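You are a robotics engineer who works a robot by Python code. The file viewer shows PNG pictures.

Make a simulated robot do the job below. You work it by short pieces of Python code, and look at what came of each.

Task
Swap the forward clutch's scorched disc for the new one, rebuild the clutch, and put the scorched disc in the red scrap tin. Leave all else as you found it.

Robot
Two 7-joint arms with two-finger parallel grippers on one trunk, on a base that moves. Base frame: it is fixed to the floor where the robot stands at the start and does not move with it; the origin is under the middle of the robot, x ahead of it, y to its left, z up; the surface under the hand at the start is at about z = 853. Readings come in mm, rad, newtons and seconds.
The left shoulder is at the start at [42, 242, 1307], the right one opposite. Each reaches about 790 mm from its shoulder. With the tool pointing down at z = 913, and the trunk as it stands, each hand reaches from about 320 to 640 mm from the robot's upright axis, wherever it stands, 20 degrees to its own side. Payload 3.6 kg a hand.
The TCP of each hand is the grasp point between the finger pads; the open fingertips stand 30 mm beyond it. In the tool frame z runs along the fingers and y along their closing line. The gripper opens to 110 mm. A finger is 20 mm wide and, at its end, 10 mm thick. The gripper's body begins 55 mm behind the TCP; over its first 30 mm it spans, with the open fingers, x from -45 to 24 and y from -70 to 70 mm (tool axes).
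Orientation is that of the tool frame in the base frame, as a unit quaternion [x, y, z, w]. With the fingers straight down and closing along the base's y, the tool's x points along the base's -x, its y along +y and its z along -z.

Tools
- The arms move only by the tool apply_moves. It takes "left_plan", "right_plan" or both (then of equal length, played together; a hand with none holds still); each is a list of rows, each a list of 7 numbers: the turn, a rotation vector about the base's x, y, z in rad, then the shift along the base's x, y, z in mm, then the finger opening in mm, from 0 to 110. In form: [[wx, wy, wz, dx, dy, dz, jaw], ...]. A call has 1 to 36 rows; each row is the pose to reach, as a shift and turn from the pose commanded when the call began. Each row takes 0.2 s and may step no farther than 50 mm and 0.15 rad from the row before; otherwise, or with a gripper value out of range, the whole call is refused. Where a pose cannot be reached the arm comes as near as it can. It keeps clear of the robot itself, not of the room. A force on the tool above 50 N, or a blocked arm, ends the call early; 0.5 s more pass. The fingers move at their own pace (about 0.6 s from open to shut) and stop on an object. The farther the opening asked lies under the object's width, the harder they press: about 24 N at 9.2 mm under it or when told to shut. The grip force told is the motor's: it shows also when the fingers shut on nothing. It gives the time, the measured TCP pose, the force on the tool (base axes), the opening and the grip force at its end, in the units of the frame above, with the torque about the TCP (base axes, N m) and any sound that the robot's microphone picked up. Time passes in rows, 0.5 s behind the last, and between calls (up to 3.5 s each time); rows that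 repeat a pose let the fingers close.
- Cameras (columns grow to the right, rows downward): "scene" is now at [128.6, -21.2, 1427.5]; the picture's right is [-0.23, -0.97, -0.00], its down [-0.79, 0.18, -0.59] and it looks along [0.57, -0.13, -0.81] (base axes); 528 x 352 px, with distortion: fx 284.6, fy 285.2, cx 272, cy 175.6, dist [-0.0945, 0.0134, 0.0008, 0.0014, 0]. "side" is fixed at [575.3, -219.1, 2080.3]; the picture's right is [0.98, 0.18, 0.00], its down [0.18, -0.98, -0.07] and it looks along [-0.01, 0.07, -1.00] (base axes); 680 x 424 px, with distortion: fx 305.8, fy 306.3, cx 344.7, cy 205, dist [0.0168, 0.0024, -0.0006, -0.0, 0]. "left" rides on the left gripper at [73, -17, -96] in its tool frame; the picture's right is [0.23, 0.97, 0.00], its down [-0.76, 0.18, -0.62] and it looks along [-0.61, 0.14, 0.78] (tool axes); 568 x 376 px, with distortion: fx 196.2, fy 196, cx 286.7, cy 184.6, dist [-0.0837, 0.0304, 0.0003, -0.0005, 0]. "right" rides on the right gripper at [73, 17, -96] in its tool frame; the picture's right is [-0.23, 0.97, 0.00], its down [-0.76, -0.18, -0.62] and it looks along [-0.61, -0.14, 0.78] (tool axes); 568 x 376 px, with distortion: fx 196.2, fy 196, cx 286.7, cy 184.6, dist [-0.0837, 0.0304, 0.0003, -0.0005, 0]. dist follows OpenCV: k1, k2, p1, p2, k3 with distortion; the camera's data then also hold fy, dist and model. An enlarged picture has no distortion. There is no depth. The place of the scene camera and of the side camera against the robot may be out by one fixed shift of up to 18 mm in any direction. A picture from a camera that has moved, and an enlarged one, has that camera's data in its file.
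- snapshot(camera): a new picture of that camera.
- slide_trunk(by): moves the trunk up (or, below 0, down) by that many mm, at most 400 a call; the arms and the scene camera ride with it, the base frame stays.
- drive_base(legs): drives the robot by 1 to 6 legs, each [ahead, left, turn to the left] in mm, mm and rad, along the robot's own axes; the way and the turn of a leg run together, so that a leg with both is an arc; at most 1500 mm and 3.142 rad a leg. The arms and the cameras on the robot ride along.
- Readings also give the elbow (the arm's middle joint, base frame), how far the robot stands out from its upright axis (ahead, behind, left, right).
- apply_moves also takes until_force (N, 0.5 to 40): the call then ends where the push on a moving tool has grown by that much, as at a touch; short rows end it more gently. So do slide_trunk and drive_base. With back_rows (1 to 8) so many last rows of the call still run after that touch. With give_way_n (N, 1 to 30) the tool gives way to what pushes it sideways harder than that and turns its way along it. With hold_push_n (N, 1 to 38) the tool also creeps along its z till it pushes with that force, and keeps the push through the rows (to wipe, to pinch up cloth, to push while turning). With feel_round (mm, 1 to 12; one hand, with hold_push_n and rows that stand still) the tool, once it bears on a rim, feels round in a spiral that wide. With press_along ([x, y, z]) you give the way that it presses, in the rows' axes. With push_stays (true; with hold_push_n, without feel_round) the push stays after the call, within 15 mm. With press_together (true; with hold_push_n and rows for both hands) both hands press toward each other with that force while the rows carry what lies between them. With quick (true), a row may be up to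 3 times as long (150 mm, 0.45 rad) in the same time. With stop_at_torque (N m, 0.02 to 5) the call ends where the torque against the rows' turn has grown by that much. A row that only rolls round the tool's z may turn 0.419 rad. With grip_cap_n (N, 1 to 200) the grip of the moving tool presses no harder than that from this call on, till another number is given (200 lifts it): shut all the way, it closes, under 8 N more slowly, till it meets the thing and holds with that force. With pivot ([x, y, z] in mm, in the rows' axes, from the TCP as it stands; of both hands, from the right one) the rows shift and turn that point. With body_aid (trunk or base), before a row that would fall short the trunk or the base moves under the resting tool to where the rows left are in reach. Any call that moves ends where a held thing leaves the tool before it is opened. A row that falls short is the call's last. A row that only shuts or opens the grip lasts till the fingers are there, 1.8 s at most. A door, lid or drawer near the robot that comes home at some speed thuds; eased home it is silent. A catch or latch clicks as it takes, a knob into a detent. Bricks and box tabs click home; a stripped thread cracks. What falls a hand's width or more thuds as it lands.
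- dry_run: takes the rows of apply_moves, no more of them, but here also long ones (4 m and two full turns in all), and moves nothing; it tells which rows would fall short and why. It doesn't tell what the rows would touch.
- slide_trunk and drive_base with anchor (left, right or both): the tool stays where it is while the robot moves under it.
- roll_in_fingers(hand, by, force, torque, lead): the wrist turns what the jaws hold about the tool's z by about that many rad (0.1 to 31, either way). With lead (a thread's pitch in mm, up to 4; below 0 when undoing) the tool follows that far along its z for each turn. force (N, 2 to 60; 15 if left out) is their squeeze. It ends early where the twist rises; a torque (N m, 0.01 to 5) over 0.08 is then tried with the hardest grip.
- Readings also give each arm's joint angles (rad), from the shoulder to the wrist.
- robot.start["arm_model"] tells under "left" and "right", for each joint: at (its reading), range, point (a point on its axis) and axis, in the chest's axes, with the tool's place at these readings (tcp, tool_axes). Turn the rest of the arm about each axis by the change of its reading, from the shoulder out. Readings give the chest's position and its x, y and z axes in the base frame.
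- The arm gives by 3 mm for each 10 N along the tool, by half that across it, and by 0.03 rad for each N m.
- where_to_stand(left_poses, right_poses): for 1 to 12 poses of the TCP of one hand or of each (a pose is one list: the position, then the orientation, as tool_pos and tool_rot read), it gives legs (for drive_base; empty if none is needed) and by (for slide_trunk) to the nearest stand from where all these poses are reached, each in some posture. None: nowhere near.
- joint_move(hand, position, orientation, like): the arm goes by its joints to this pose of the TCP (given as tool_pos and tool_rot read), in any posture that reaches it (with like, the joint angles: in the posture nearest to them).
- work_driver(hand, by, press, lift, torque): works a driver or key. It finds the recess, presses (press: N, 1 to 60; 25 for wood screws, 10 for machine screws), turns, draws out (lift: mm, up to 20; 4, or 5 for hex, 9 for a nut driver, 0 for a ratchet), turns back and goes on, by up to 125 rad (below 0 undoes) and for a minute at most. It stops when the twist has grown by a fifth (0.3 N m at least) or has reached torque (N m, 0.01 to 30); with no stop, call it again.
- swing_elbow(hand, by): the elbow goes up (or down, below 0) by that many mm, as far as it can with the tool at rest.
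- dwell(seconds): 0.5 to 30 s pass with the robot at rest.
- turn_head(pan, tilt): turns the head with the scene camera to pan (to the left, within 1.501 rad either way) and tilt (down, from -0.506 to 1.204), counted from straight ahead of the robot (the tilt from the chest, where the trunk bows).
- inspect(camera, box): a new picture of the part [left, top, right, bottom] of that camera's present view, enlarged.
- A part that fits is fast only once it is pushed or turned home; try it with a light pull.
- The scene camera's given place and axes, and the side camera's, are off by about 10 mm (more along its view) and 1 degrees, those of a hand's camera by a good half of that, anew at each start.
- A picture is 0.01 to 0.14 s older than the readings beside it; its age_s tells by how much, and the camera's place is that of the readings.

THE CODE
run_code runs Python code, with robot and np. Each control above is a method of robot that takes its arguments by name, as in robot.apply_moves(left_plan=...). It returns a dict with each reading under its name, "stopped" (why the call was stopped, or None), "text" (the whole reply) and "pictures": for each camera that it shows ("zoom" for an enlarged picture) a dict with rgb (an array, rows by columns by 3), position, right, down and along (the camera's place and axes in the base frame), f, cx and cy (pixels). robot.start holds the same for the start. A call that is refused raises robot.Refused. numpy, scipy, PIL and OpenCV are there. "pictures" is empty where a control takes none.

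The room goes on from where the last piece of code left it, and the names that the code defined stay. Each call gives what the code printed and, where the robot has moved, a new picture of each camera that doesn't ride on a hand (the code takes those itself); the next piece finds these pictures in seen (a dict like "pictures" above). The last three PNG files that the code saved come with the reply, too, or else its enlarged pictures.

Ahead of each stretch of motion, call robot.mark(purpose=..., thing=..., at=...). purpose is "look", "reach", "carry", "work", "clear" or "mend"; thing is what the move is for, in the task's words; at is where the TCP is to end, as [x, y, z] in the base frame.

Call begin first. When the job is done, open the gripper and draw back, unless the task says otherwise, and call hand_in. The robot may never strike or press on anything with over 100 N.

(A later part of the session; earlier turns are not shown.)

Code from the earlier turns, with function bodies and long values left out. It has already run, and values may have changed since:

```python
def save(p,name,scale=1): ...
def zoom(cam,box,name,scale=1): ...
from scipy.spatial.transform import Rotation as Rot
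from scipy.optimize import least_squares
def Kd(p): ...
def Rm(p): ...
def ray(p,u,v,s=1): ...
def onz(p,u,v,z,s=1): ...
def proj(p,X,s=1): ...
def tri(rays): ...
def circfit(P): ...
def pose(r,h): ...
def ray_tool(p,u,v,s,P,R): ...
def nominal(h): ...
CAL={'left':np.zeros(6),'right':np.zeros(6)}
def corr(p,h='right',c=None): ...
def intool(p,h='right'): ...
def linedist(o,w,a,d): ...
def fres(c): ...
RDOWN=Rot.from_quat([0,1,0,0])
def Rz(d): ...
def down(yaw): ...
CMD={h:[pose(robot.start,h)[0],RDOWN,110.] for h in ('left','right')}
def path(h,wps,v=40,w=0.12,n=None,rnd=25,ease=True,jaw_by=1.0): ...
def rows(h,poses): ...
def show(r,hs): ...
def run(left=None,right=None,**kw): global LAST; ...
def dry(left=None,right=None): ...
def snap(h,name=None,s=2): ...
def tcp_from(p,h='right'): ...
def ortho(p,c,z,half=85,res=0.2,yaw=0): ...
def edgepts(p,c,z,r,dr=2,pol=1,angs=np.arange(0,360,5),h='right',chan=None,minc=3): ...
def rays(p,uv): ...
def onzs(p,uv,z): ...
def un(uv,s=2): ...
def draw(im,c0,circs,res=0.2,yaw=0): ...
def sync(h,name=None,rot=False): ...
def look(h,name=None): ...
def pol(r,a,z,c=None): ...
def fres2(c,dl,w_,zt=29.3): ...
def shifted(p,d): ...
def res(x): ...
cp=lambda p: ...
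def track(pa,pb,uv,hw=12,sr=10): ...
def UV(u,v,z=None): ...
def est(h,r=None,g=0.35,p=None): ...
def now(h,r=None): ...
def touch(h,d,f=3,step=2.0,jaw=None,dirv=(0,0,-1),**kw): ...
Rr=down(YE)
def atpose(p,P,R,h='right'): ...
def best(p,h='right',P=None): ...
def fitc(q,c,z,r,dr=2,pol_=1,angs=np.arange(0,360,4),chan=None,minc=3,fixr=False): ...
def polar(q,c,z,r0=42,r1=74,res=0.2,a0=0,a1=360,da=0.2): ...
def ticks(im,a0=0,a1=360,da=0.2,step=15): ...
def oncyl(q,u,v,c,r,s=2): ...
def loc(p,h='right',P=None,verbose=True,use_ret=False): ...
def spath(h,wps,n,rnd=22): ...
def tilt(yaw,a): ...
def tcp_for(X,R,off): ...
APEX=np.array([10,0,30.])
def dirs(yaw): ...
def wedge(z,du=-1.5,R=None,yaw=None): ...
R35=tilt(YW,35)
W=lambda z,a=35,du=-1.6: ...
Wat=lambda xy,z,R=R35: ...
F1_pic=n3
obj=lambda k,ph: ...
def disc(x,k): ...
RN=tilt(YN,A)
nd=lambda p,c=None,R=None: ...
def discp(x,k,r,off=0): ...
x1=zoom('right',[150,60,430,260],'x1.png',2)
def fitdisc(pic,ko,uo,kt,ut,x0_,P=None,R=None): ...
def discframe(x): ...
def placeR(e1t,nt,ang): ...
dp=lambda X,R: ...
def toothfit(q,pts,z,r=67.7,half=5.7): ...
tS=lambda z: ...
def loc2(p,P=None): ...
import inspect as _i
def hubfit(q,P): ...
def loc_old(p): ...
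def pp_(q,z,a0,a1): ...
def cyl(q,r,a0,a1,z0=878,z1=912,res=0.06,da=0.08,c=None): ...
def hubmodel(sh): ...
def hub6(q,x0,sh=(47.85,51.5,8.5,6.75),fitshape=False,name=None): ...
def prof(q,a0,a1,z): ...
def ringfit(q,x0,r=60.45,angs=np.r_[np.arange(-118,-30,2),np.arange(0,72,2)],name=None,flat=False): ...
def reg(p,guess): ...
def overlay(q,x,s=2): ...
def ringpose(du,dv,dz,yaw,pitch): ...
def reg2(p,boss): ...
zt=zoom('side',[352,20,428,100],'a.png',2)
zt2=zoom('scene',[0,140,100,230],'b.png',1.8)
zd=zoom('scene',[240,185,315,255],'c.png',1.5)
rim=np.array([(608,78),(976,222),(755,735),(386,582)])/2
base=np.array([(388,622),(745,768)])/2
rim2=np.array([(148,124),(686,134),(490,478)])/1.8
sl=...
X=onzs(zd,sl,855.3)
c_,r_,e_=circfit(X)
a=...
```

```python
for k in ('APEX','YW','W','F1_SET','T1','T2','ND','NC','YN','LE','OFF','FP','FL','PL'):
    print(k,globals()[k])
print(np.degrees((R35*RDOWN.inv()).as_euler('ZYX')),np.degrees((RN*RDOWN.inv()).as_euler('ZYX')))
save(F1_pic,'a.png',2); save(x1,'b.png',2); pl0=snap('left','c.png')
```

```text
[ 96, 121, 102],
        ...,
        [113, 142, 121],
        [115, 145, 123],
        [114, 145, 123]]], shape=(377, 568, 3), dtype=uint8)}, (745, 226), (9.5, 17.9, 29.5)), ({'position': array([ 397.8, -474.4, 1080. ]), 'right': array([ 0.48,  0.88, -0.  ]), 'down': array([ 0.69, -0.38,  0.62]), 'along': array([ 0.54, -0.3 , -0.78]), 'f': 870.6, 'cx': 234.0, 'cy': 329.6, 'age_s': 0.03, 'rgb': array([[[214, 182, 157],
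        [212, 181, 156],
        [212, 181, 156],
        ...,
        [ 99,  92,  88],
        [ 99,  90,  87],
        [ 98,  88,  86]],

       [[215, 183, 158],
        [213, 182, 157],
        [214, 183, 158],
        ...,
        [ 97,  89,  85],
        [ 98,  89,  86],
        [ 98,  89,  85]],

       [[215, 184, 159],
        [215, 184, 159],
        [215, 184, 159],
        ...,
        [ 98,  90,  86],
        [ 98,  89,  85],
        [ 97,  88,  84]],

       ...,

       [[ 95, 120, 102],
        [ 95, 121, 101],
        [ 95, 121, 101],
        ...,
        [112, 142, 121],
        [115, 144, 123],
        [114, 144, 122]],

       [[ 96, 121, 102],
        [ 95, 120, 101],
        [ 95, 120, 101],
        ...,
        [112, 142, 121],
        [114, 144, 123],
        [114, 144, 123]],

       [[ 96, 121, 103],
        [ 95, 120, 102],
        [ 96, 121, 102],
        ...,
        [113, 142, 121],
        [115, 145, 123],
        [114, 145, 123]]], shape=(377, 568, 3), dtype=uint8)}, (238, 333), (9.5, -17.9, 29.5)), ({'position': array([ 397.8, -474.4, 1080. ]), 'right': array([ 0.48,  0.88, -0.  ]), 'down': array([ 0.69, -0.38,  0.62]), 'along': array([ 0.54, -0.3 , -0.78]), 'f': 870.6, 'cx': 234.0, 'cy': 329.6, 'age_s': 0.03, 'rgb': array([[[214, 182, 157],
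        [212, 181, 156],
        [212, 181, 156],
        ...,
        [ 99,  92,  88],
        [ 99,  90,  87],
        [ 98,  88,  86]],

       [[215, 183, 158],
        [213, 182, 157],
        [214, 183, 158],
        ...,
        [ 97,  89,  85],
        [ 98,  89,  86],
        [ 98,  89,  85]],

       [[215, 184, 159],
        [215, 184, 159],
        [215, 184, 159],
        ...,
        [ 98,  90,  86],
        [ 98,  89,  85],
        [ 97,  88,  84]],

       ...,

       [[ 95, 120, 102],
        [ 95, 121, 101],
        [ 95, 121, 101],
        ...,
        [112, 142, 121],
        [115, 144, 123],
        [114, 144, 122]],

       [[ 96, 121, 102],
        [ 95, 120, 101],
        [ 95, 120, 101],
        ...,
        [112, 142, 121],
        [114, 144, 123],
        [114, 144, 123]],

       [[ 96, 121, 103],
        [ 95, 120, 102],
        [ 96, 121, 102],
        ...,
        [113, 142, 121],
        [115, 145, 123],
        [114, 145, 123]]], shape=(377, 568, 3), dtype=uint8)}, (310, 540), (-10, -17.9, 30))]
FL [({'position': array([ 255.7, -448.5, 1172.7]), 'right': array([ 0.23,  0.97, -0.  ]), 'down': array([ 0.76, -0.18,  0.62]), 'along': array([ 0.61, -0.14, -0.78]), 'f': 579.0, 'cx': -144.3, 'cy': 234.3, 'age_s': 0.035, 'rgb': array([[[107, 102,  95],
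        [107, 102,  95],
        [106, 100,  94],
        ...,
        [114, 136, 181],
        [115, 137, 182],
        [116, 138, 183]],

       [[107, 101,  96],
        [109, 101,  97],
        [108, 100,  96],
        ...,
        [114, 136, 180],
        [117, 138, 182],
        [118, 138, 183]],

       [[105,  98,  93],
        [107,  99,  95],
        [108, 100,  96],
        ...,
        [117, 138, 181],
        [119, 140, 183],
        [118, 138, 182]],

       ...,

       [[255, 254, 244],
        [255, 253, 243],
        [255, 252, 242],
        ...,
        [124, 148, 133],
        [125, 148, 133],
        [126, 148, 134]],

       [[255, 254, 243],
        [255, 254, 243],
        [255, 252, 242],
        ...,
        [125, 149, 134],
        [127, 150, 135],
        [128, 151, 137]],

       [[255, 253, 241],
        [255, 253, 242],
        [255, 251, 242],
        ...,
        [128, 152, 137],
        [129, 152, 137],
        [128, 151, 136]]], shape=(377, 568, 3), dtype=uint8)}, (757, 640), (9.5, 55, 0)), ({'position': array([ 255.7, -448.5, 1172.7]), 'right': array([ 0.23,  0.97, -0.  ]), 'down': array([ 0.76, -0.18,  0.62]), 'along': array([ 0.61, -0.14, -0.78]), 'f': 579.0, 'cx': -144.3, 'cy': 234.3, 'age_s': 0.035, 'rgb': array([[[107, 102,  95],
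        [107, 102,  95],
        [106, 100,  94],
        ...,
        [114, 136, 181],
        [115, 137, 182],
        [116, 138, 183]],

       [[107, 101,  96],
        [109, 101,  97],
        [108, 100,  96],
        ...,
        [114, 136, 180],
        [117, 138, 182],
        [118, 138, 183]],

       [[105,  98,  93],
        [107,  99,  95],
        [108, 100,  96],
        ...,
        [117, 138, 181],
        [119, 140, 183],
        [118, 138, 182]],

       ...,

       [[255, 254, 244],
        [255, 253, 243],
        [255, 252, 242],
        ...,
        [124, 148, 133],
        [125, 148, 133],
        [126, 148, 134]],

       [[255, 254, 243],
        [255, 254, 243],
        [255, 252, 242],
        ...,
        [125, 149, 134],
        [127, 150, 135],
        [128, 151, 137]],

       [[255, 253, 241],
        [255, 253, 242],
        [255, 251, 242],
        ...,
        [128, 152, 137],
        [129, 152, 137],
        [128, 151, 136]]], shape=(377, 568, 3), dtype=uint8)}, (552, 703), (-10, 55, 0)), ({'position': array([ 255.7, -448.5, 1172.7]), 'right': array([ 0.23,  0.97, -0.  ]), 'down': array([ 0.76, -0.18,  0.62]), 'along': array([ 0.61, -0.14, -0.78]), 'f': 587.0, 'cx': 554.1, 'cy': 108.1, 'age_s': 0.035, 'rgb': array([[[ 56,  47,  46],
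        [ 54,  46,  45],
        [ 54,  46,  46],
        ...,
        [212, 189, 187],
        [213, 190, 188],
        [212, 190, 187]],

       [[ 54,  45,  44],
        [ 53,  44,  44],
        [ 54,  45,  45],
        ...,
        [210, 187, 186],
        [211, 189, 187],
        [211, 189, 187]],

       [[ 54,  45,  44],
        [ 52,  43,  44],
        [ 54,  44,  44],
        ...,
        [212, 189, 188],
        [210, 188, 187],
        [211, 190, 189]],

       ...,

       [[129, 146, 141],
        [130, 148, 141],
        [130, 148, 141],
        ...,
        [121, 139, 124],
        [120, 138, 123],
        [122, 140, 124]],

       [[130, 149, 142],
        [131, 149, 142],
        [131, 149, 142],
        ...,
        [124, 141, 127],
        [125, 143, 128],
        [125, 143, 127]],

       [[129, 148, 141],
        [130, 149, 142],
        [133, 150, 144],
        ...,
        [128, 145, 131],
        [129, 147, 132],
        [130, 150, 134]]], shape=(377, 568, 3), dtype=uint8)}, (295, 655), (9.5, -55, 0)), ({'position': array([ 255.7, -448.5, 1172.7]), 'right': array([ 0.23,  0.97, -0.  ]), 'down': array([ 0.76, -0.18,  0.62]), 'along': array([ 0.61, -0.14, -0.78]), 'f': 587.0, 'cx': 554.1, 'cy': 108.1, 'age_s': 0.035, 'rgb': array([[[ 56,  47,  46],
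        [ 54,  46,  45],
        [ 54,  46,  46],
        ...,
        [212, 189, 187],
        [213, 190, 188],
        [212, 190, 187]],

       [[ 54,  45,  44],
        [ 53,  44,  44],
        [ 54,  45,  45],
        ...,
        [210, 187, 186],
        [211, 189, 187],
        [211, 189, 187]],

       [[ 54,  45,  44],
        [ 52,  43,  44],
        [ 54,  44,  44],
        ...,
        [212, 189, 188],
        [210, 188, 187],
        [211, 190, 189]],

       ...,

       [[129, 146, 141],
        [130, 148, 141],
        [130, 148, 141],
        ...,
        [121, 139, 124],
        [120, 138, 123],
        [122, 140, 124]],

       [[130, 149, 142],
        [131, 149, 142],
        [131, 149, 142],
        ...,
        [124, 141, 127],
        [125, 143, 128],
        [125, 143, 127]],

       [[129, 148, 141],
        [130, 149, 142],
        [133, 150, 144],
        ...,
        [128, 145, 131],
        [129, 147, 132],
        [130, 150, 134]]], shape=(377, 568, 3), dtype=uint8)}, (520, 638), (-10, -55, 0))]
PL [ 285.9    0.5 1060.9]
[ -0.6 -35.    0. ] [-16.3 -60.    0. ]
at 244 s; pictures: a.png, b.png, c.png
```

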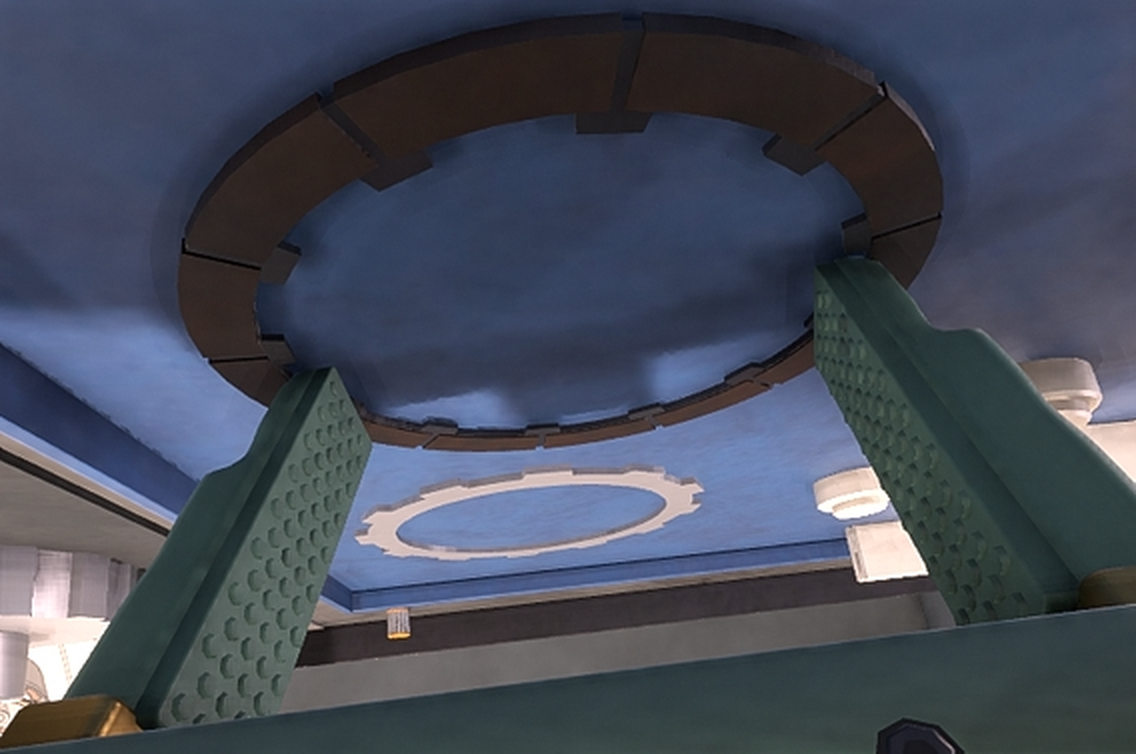

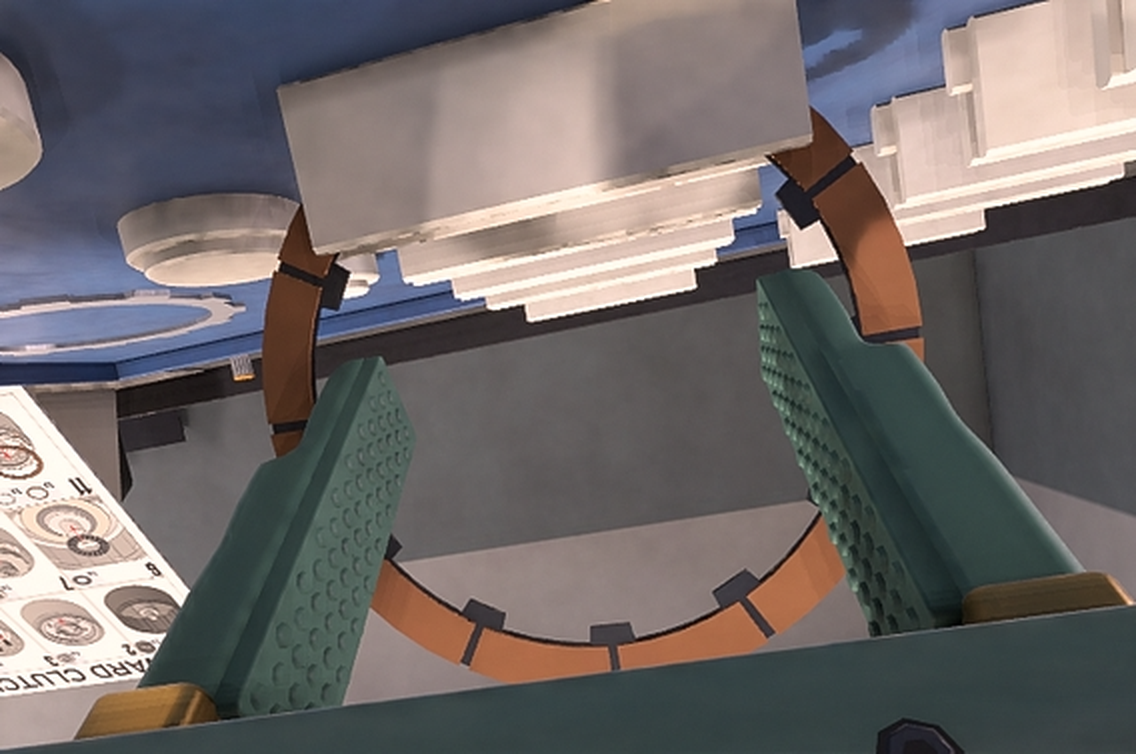

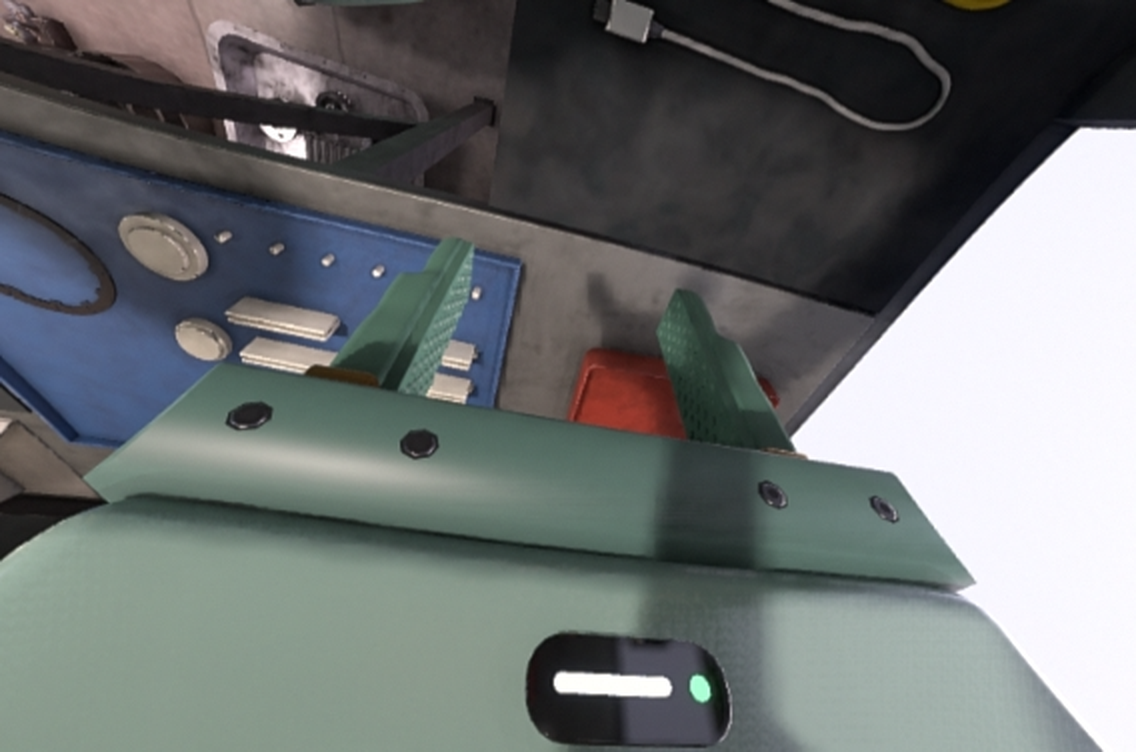

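```python
DISC=np.array([425.6,-115.3])
def ap(c,z,R): return tcp_for(np.r_[c[:2],z],R,APEX)
TIN=np.array([637.0,476.0])
for y1_,y2_ in ((-2,13),(-32,13),(-2,-2)):
    R1_=tilt(y1_,33);R2_=tilt(y2_,33)
    seq=[(ap(DISC,930,R1_),R1_,74),(ap(DISC,853.4,R1_),R1_,74),(ap(DISC,950,R1_),R1_,90),(ap((DISC+TIN)/2,960,tilt((y1_+y2_)/2,33)),tilt((y1_+y2_)/2,33),90),(ap(TIN,950,R2_),R2_,90),(ap(TIN,853,R2_),R2_,90)]
    print(y1_,y2_); dry(left=seq)
```

```text
-2 13
every row is in reach
-32 13
every row is in reach
-2 -2
every row is in reach
at 244 s; pictures: scene, side
```

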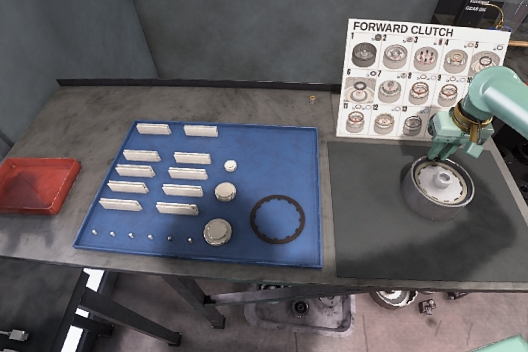

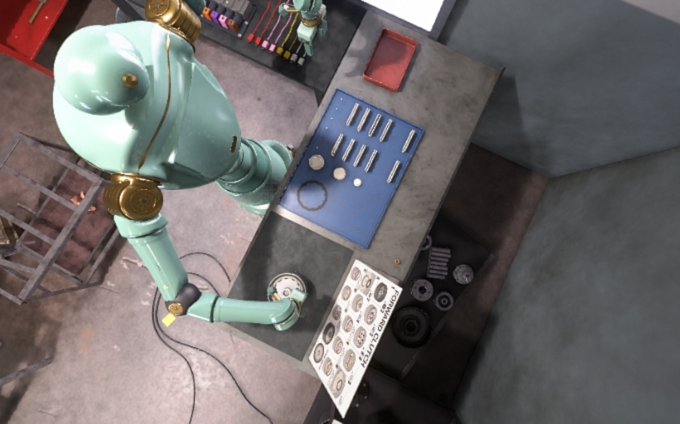

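```python
RREST=np.array([395,-540,1085.])
robot.mark(purpose='clear',thing='snap ring',at=RREST.tolist())
def wj(x,j): return (x[0],x[1],j)
pl=[wj(ringpose(2.3,0.2,0.2,-1.2,-7.3),0.),wj(ringpose(2.3,0.2,0.2,-1.2,-7.3),28.),wj(ringpose(2.3,0.2,2,-1.2,-7.3),32.),wj(ringpose(2.3,0.2,12,-1.2,-7.3),36.),wj(ringpose(2,0.2,30,-1.2,-6),42.)]
r=run(right=pl); print(r.get('heard'))
RL1=tilt(-2,33)
robot.mark(purpose='reach',thing='scorched disc',at=ap(DISC,853.4,RL1).tolist())
plr=spath('right',[(RREST,Rr,70)],12)
pll=spath('left',[(ap(DISC+[-6,70],965,RL1),tilt(-3,30),74),(ap(DISC,905,RL1),RL1,74),(ap(DISC,864,RL1),RL1,74)],21,rnd=22)
print(max(np.linalg.norm(np.diff([x[0] for x in pll],axis=0),axis=1)))
dry(left=pll,right=plr+[plr[-1]]*(len(pll)-len(plr)))
r=run(left=pll,right=plr)
pL=zoom('left',[130,50,430,260],'a.png',2)
PLn=now('left'); print(PLn,'apex',PLn+RL1.apply(APEX))
zd=zoom('scene',[240,185,315,255],'b.png',1.5)
zs=zoom('scene',[395,135,485,225],'c.png',1.8)
```

```text
right t 245.2 pos [ 464.  -510.9  982.7] cmd [ 465.2  -512.67  982.98] rot err [-0.3  -0.08  0.29] F [0.7, -0.1, 0.5] M [-0.01, -0.01, -0.04] gap 42.3 0.2
stopped: None ["right joints allow a turn about the tool's z of: [2.094, -3.84]"]
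None
38.96513615304294
every row is in reach
left t 249.8 pos [ 416.  -113.2  894.2] cmd [ 417.65 -115.02  894.61] rot err [-0.29  0.23 -0.24] F [-0.7, -0.1, 0.4] M [0.0, 0.0, 0.02] gap 74.6 0.1
right t 249.8 pos [ 393.6 -539.5 1084.7] cmd [ 395. -540. 1085.] rot err [ 0.1  -0.13 -0.07] F [-0.2, -0.3, -0.4] M [-0.02, -0.03, -0.03] gap 69.5 0.1
stopped: None ["left joints allow a turn about the tool's z of: [5.411, -1.222]", "right joints allow a turn about the tool's z of: [1.92, -4.363]"]
[ 416.72 -114.72  894.27] apex [ 424.67 -115.    863.67]
at 250 s; pictures: scene, side, a.png, b.png, c.png
```

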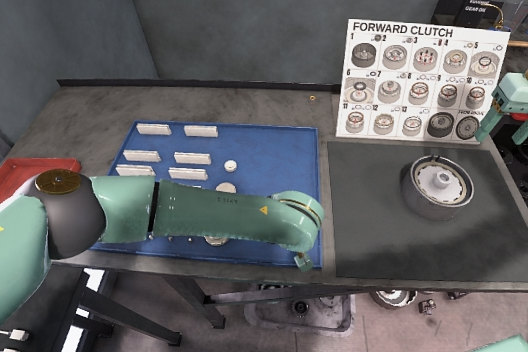

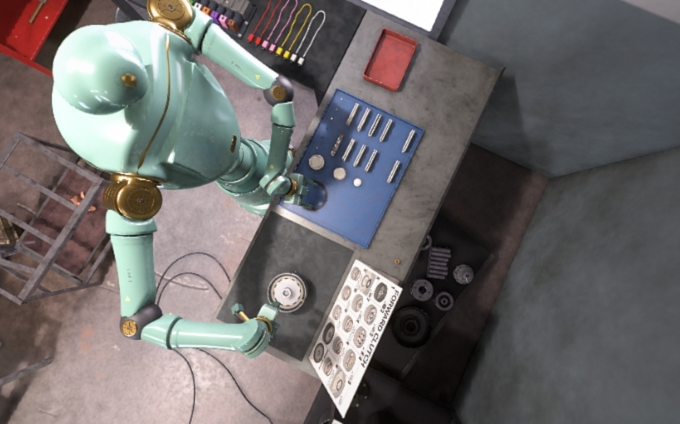

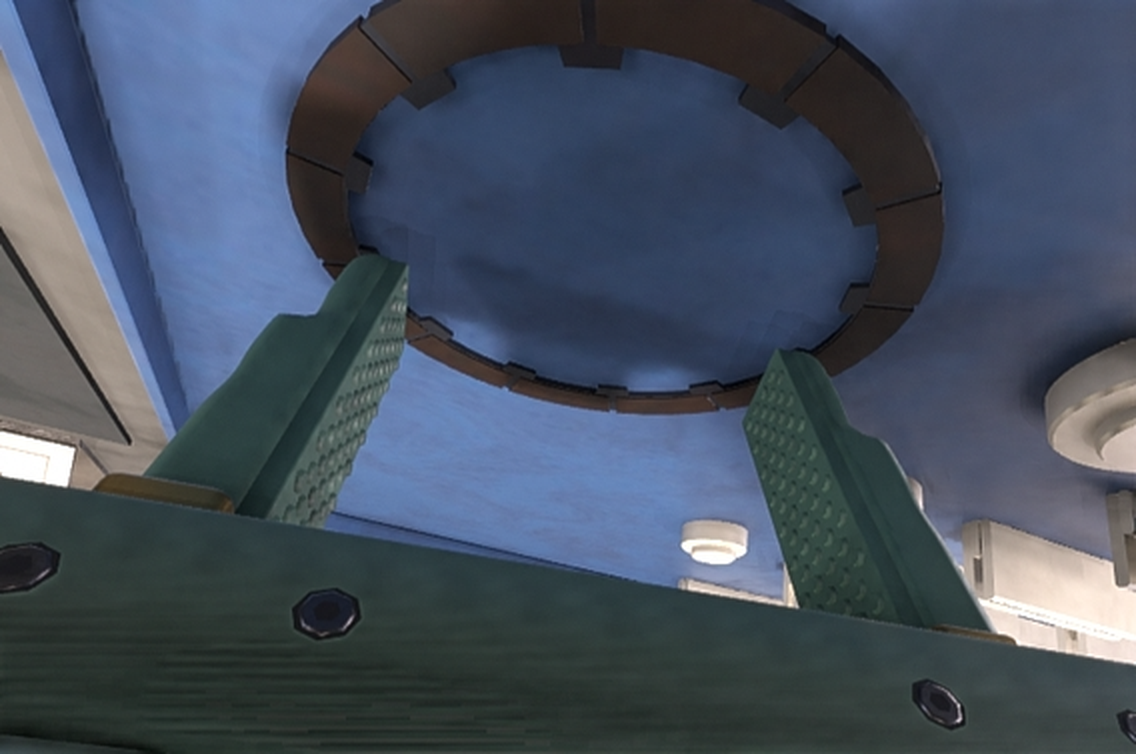

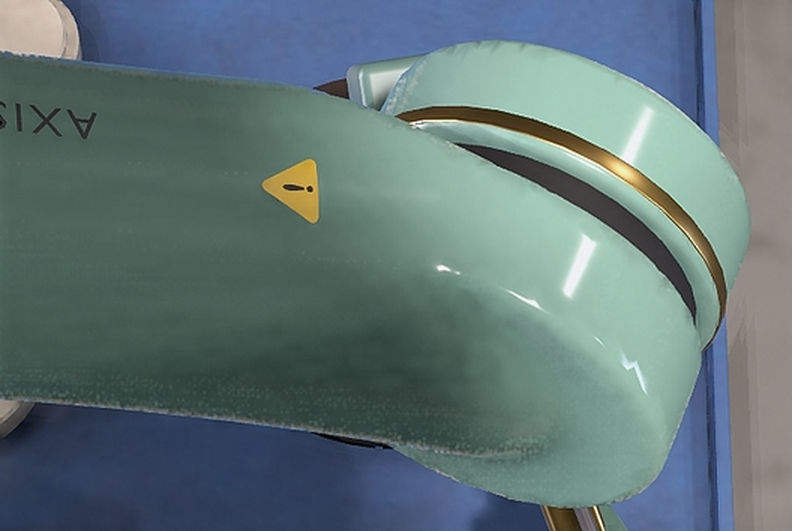

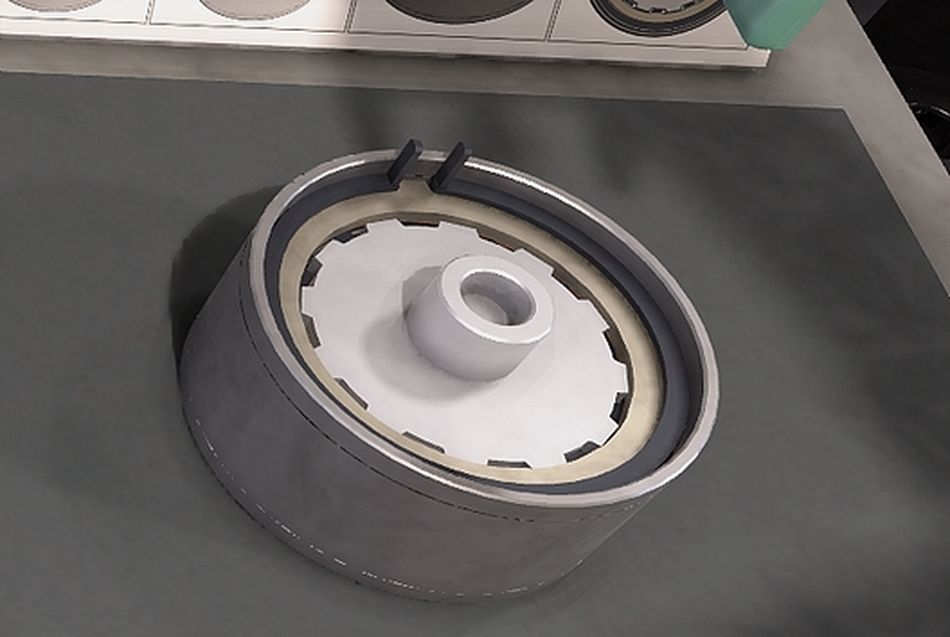

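```python
pts=[(836,42,133),(940,192,103),(917,309,73),(718,408,13),(613,411,-17),(508,388,-47),(414,342,-77),(326,266,-107),(287,151,-137),(361,22,-167)]
uvp=un([p_[:2] for p_ in pts]); Xo=np.array([pol(62.3,p_[2],855.8,DISC) for p_ in pts])
def campose(x):
    q=dict(pL); R=Rot.from_rotvec(x[3:6]); q['position']=np.array(pL['position'])+x[:3]
    for k in ('right','down','along'): q[k]=R.apply(pL[k])
    return q
s=least_squares(lambda x:np.r_[(proj(campose(x),Xo)-uvp).ravel(),x[3:5]*30],np.zeros(6),loss='soft_l1'); print(np.round(s.x[:3],1),np.round(np.degrees(s.x[3:]),2),np.round(s.fun,1))
qL=campose(s.x)
tips=un([(408,263),(779,349)])
for z in (862,863,864,865,866):
    X=onzs(qL,tips,z); print(z,np.round(X.mean(0)[:2]-DISC,1),round(np.linalg.norm(X[1]-X[0]),1),round(np.degrees(np.arctan2(*(X[1]-X[0])[1::-1])),1))
```

```text
[14.2 62.3  2.8] [ -0.41  -1.04 -29.25] [-1.4  0.9  1.  -1.6  0.1 -0.5  3.1  0.8  0.8  0.4 -0.6  0.6 -4.4 -0.5 -2.2 -1.9  0.1 -0.6  0.9  1.6 -0.2 -0.5]
862 [-0.6  0. ] 77.9 58.1
863 [-2.   0.7] 76.9 58.1
864 [-3.4  1.3] 75.9 58.1
865 [-4.8  1.9] 74.9 58.1
866 [-6.2  2.6] 73.9 58.1
at 250 s; pictures: none, as the robot has not moved
```

```python
CMD['left'][0]=np.array([416.8,-114.9,894.3])
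P0=CMD['left'][0].copy()
pl=[(P0+np.array([min(2.5,1.0*(i+1)),0.3,-d]),RL1,80.) for i,d in enumerate((2,4.5,7,9,10.5,12,13.5))]
r=run(left=pl,until_force=2.5)
pL=zoom('left',[130,50,430,260],'a.png',2)
PLn=now('left'); print(PLn,'apex',PLn+RL1.apply(APEX))
```

```text
left t 251.7 pos [ 419.  -115.6  885.4] cmd [ 419.  -115.6  885.4] rot err [0. 0. 0.] F [-0.7, 0.8, 0.7] M [0.07, 0.0, 0.02] gap 79.6 0.0
stopped: stopped in row 7 (left hand): the force on the tool changed by as much as was asked; the commanded pose now lies on the row's line, as far along as the tool got ["left joints allow a turn about the tool's z of: [5.411, -1.222]", "stopped in row 7 (left hand): the force on the tool changed by as much as was asked; the commanded pose now lies on the row's line, as far along as the tool got"]
[ 418.79 -116.09  884.75] apex [ 426.74 -116.37  854.14]
at 252 s; pictures: scene, side, a.png
```

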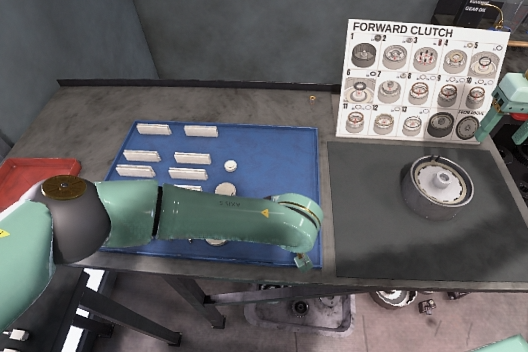

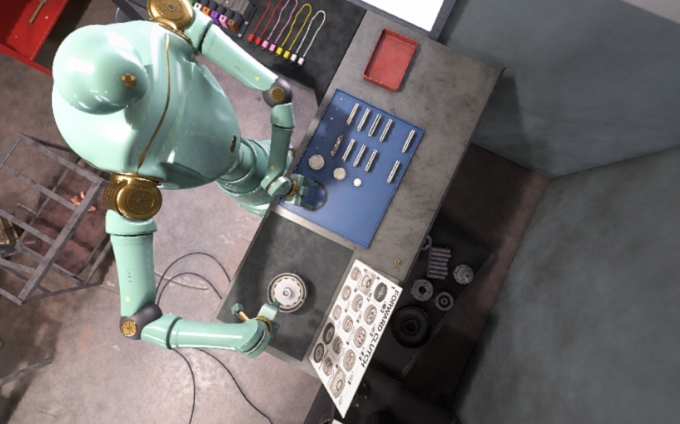

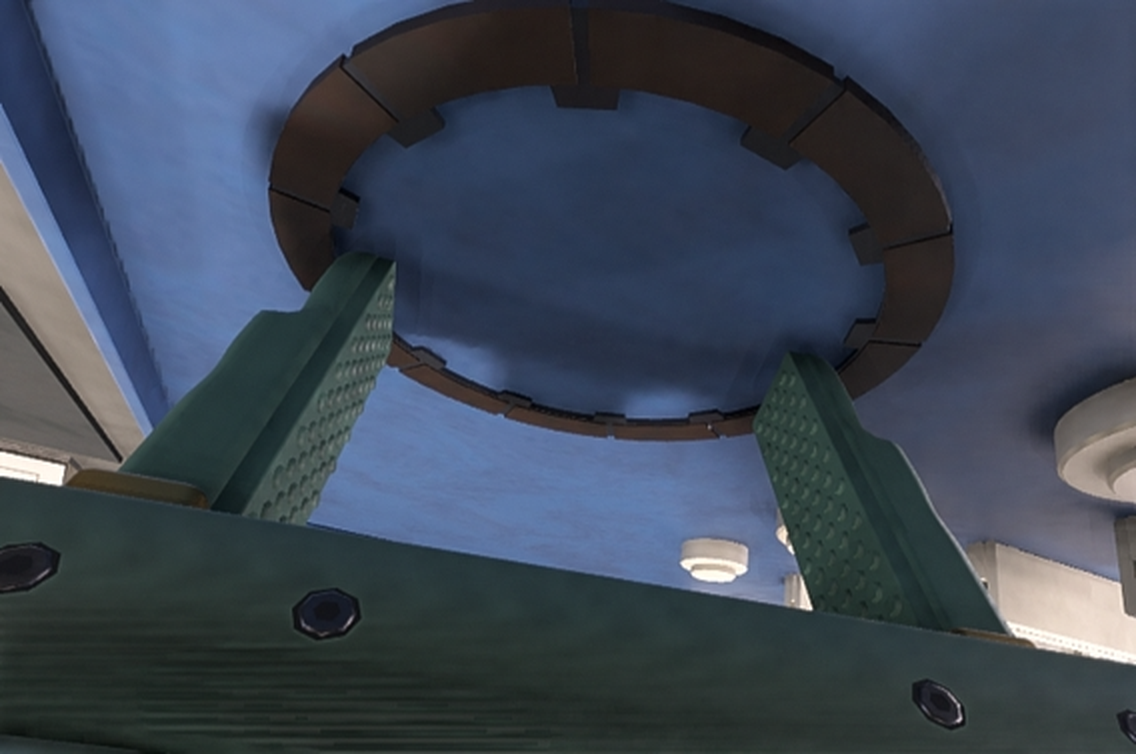

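```python
pts=[(843,79,163),(951,232,133),(920,345,103),(714,434,43),(610,435,13),(504,411,-17),(398,367,-47),(270,187,-107),(346,60,-137)]
uvp=un([p_[:2] for p_ in pts]); Xo=np.array([pol(62.3,p_[2],855.8,DISC) for p_ in pts])
s=least_squares(lambda x:np.r_[(proj(campose(x),Xo)-uvp).ravel(),x[3:5]*30],np.zeros(6),loss='soft_l1'); print(np.round(s.x[:3],1),np.round(np.degrees(s.x[3:]),2),np.round(s.fun,1))
qL=campose(s.x)
tips=un([(396,262),(791,352)])
for z in (853,854,855):
    X=onzs(qL,tips,z); print(z,np.round(X.mean(0)[:2]-DISC,1),round(np.linalg.norm(X[1]-X[0]),1),round(np.degrees(np.arctan2(*(X[1]-X[0])[1::-1])),1))
```

```text
[4.6 1.3 4.2] [-0.22 -1.26  1.21] [-0.7  4.1  0.2 -1.   1.1 -1.   4.1  0.5  0.1  0.2 -2.   0.8 -1.3 -0.6 -0.1 -2.7  0.4  0.5 -0.1 -0.7]
853 [2.1 0.1] 83.6 88.8
854 [ 0.5 -0.1] 82.5 88.8
855 [-1.  -0.3] 81.4 88.8
at 252 s; pictures: none, as the robot has not moved
```

```python
CMD['left']=[np.array([418.8,-115.8,884.3]),RL1,80.]
G=CMD['left'][0]+[0.3,0,0.2]
r=run(left=[(G,RL1,86.),(G,RL1,91.)])
pL=zoom('left',[130,50,430,260],'a.png',2)
```

```text
left t 252.4 pos [ 420.5 -115.5  884.4] cmd [ 419.1 -115.8  884.5] rot err [ 0.01  0.23 -0.03] F [0.8, 0.3, 0.5] M [0.03, 0.0, -0.01] gap 87.8 0.0
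stopped: None ["left joints allow a turn about the tool's z of: [5.411, -1.222]"]
at 252 s; pictures: scene, side, a.png
```

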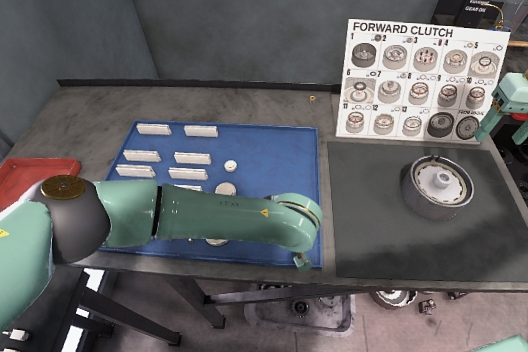

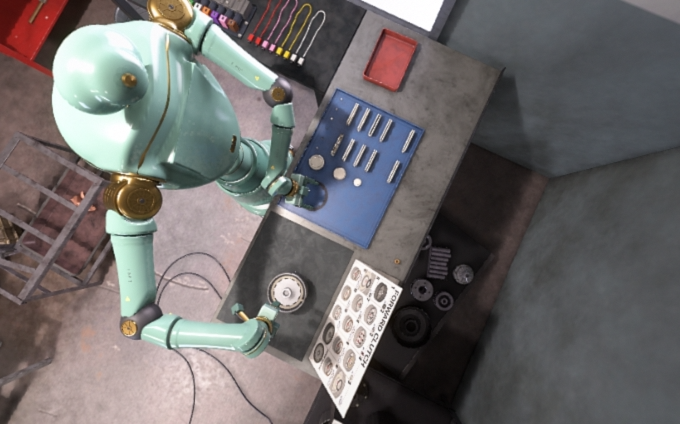

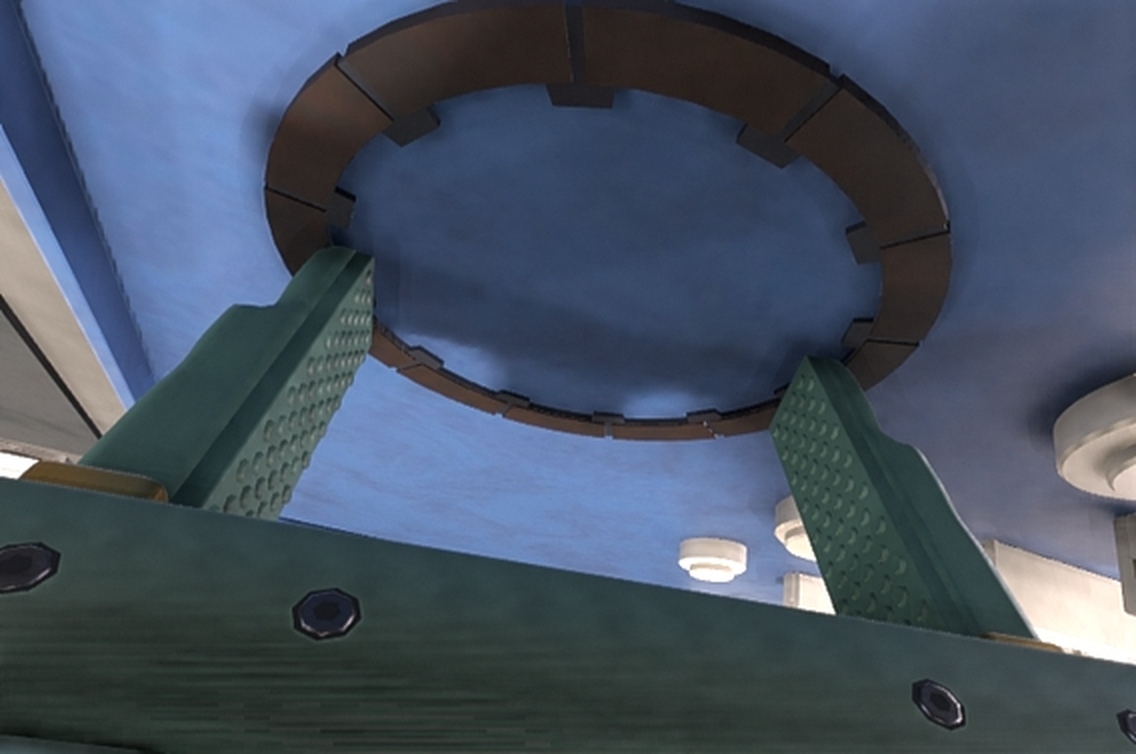

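```python
RL2=tilt(8,33)
robot.mark(purpose='carry',thing='scorched disc',at=ap(TIN,854,RL2).tolist())
r=run(left=[(G+[0,0,d],RL1,91.) for d in (2,7,15,25,32)])
pL=zoom('left',[130,50,430,260],'a.png',2); pHold=pL
```

```text
left t 253.8 pos [ 420.8 -114.8  917.2] cmd [ 419.1 -115.8  916.5] rot err [-0.07  0.34 -0.17] F [-0.4, 0.1, -0.7] M [0.02, 0.0, -0.01] gap 87.9 0.0
stopped: None ["left joints allow a turn about the tool's z of: [5.411, -1.222]"]
at 254 s; pictures: scene, side, a.png
```

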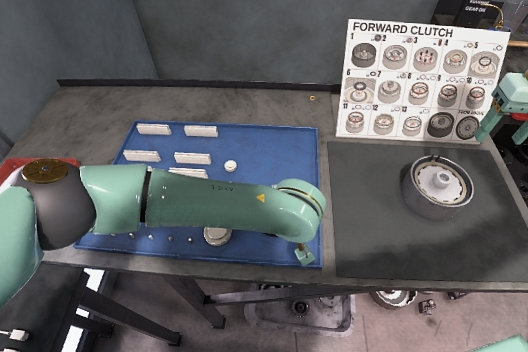

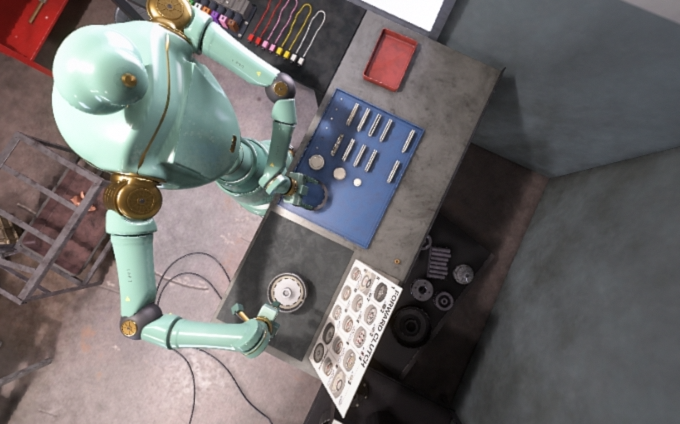

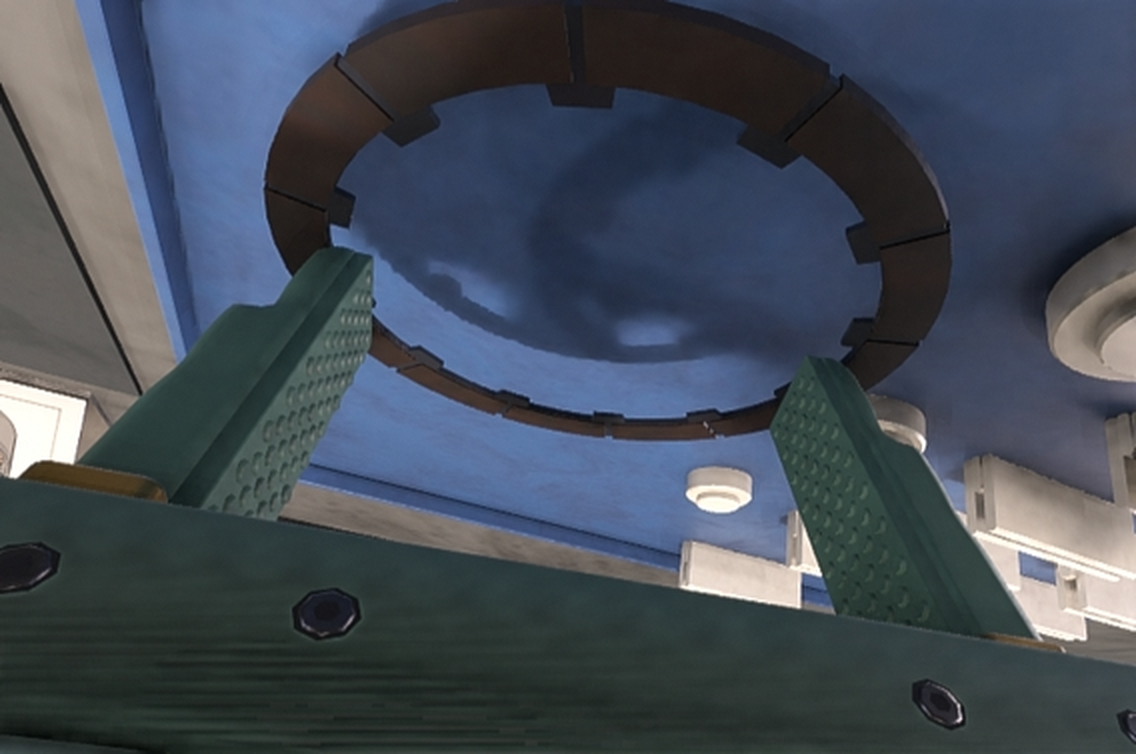

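```python
TIN=np.array([637.0,469.0])
mid=tilt(1,33)
pl=spath('left',[(ap(DISC+[4,12],928,RL1),RL1,91),(ap(TIN+[-6,-20],930,RL2),RL2,91),(ap(TIN,922,RL2),RL2,91),(ap(TIN,904,RL2),RL2,91)],25,rnd=18)
print(max(np.linalg.norm(np.diff([x[0] for x in pl],axis=0),axis=1)))
for x in pl[:5]+pl[-6:]: print(np.round(x[0]+x[1].apply(APEX),0))
dry(left=pl)
r=run(left=pl)
pL=zoom('left',[100,10,460,260],'a.png',2)
zt=zoom('side',[352,20,428,100],'b.png',1.6)
PLn=now('left'); print(PLn,'apex',PLn+RL2.apply(APEX))
```

```text
37.94573469051639
[ 428. -113.  894.]
[ 428. -110.  906.]
[ 430. -103.  920.]
[434. -90. 928.]
[443. -68. 928.]
[617. 410. 930.]
[625. 432. 930.]
[631. 451. 928.]
[635. 463. 921.]
[637. 469. 913.]
[637. 469. 904.]
every row is in reach
left t 259.3 pos [630.  467.7 935.6] cmd [629.12 467.89 934.61] rot err [-0.29  0.14 -0.19] F [-0.3, 0.6, 0.1] M [0.0, 0.02, 0.01] gap 88.3 0.1
stopped: None ["left joints allow a turn about the tool's z of: [3.491, -2.793]"]
[629.68 467.08 935.37] apex [637.55 468.19 904.76]
at 259 s; pictures: scene, side, a.png, b.png
```

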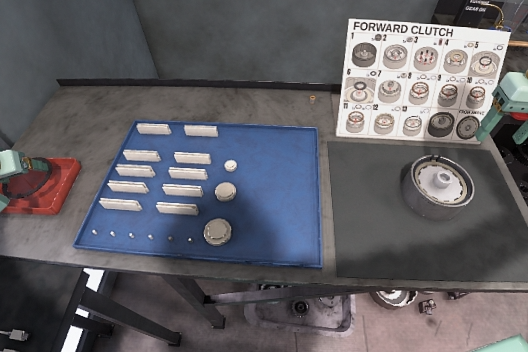

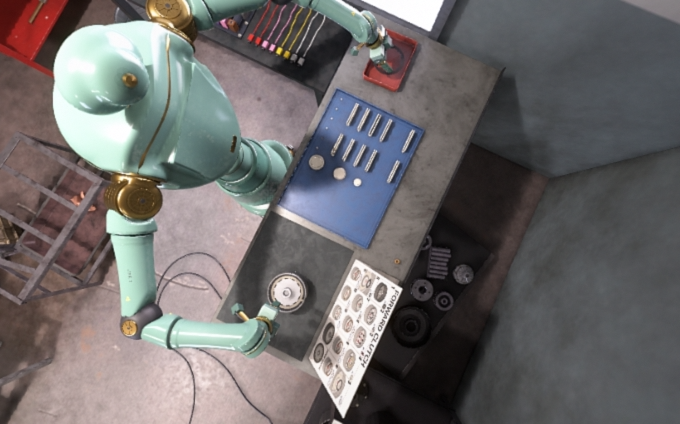

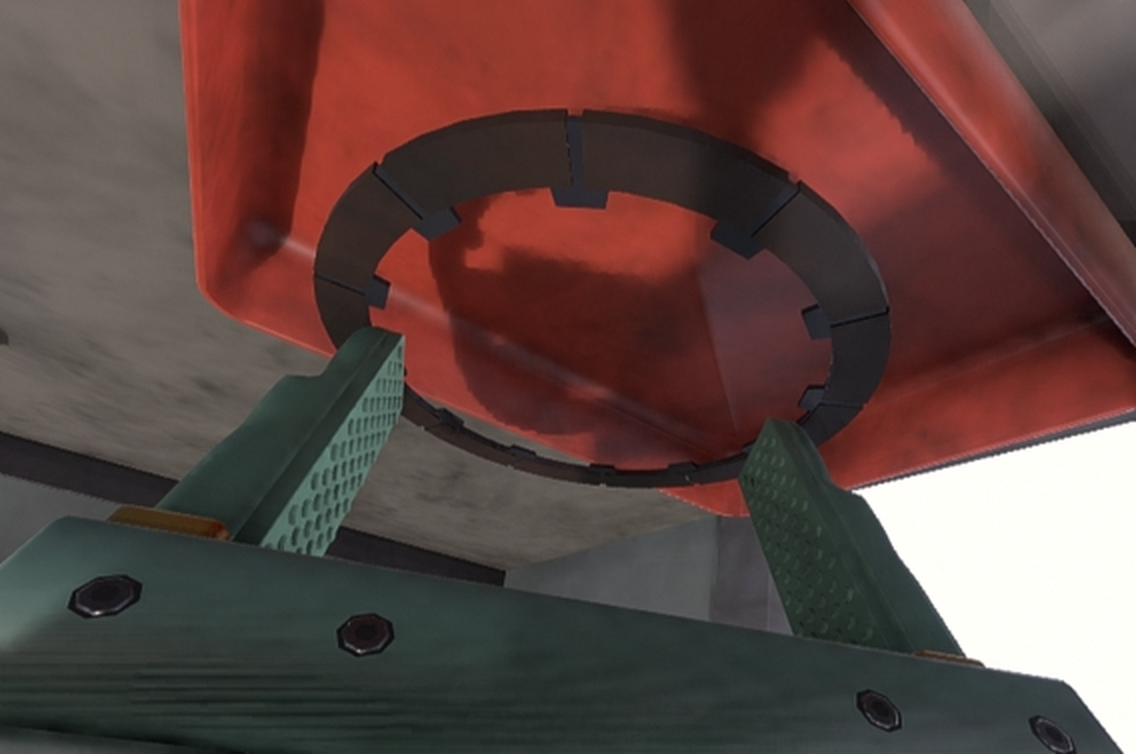

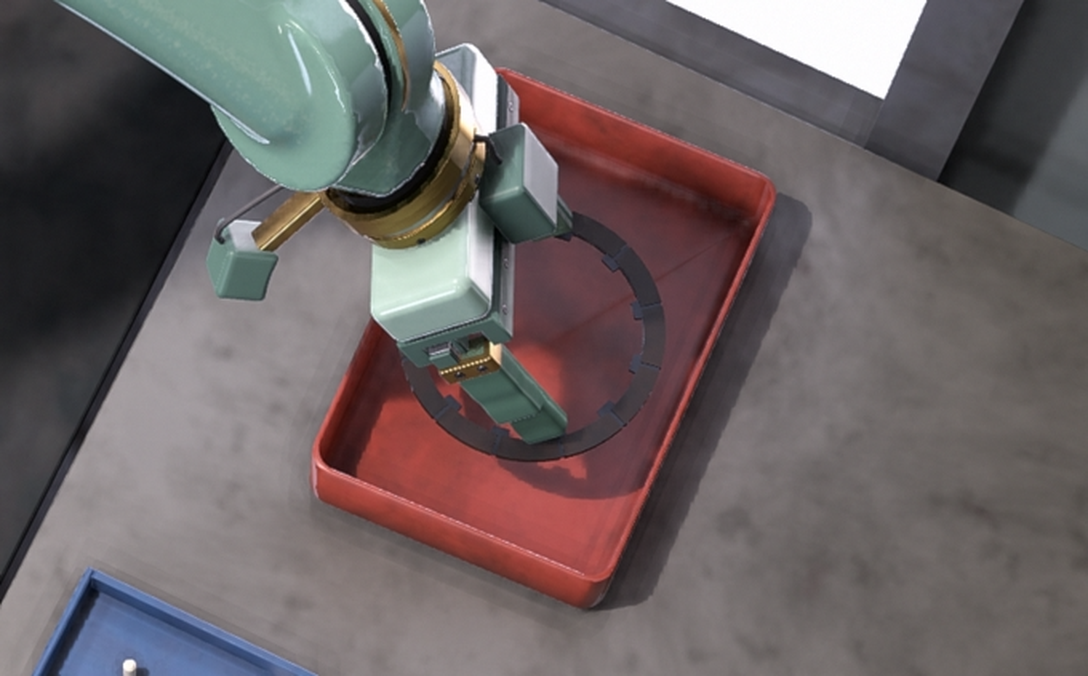

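```python
sl=np.array([(628,245),(662,304),(661,365),(626,424),(565,456),(496,455),(435,420)])/1.6
X=onzs(zt,sl,907); c_,r_,e_=circfit(X); print(c_,r_,e_)
rimc=onzs(zt,rim,890)[:,:2]; cen=rimc.mean(0); ax=(rimc[1]-rimc[0]+rimc[2]-rimc[3]); ax/=np.linalg.norm(ax); ay=np.array([-ax[1],ax[0]])
print(cen,ax,'offset across',(c_-cen)@ax,'along',(c_-cen)@ay)
```

```text
[630.02 463.7 ] 61.82881938821081 0.2796342422142146
[636.32 479.25] [ 0.98 -0.22] offset across -2.7460436530401844 along -16.550866741079492
at 259 s; pictures: none, as the robot has not moved
```

```python
CMD['left'][0]=(CMD['left'][0]+PLn)/2; P0=CMD['left'][0].copy()
d=np.r_[ax*2.7,0]
pl=[(P0+d*min(1,(i+1)/3)+[0,0,-z],RL2,91.) for i,z in enumerate((3,8,13,18,23,28,33,38,42,45,47.5,50,52,54,56))]
r=run(left=pl,until_force=2.5)
pL=zoom('left',[100,10,460,260],'a.png',2)
zt=zoom('side',[352,20,428,100],'b.png',1.6)
PLn=now('left'); print(PLn,'apex',PLn+RL2.apply(APEX))
```

```text
left t 262.6 pos [631.8 467.8 884.8] cmd [631.8 467.8 884.8] rot err [0. 0. 0.] F [0.0, -0.5, 1.9] M [0.08, 0.04, 0.04] gap 88.3 0.1
stopped: stopped in row 14 (left hand): the force on the tool changed by as much as was asked; the commanded pose now lies on the row's line, as far along as the tool got ["left joints allow a turn about the tool's z of: [3.142, -3.142]", "stopped in row 14 (left hand): the force on the tool changed by as much as was asked; the commanded pose now lies on the row's line, as far along as the tool got"]
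[632.09 467.97 885.  ] apex [639.97 469.08 854.39]
at 263 s; pictures: scene, side, a.png, b.png
```

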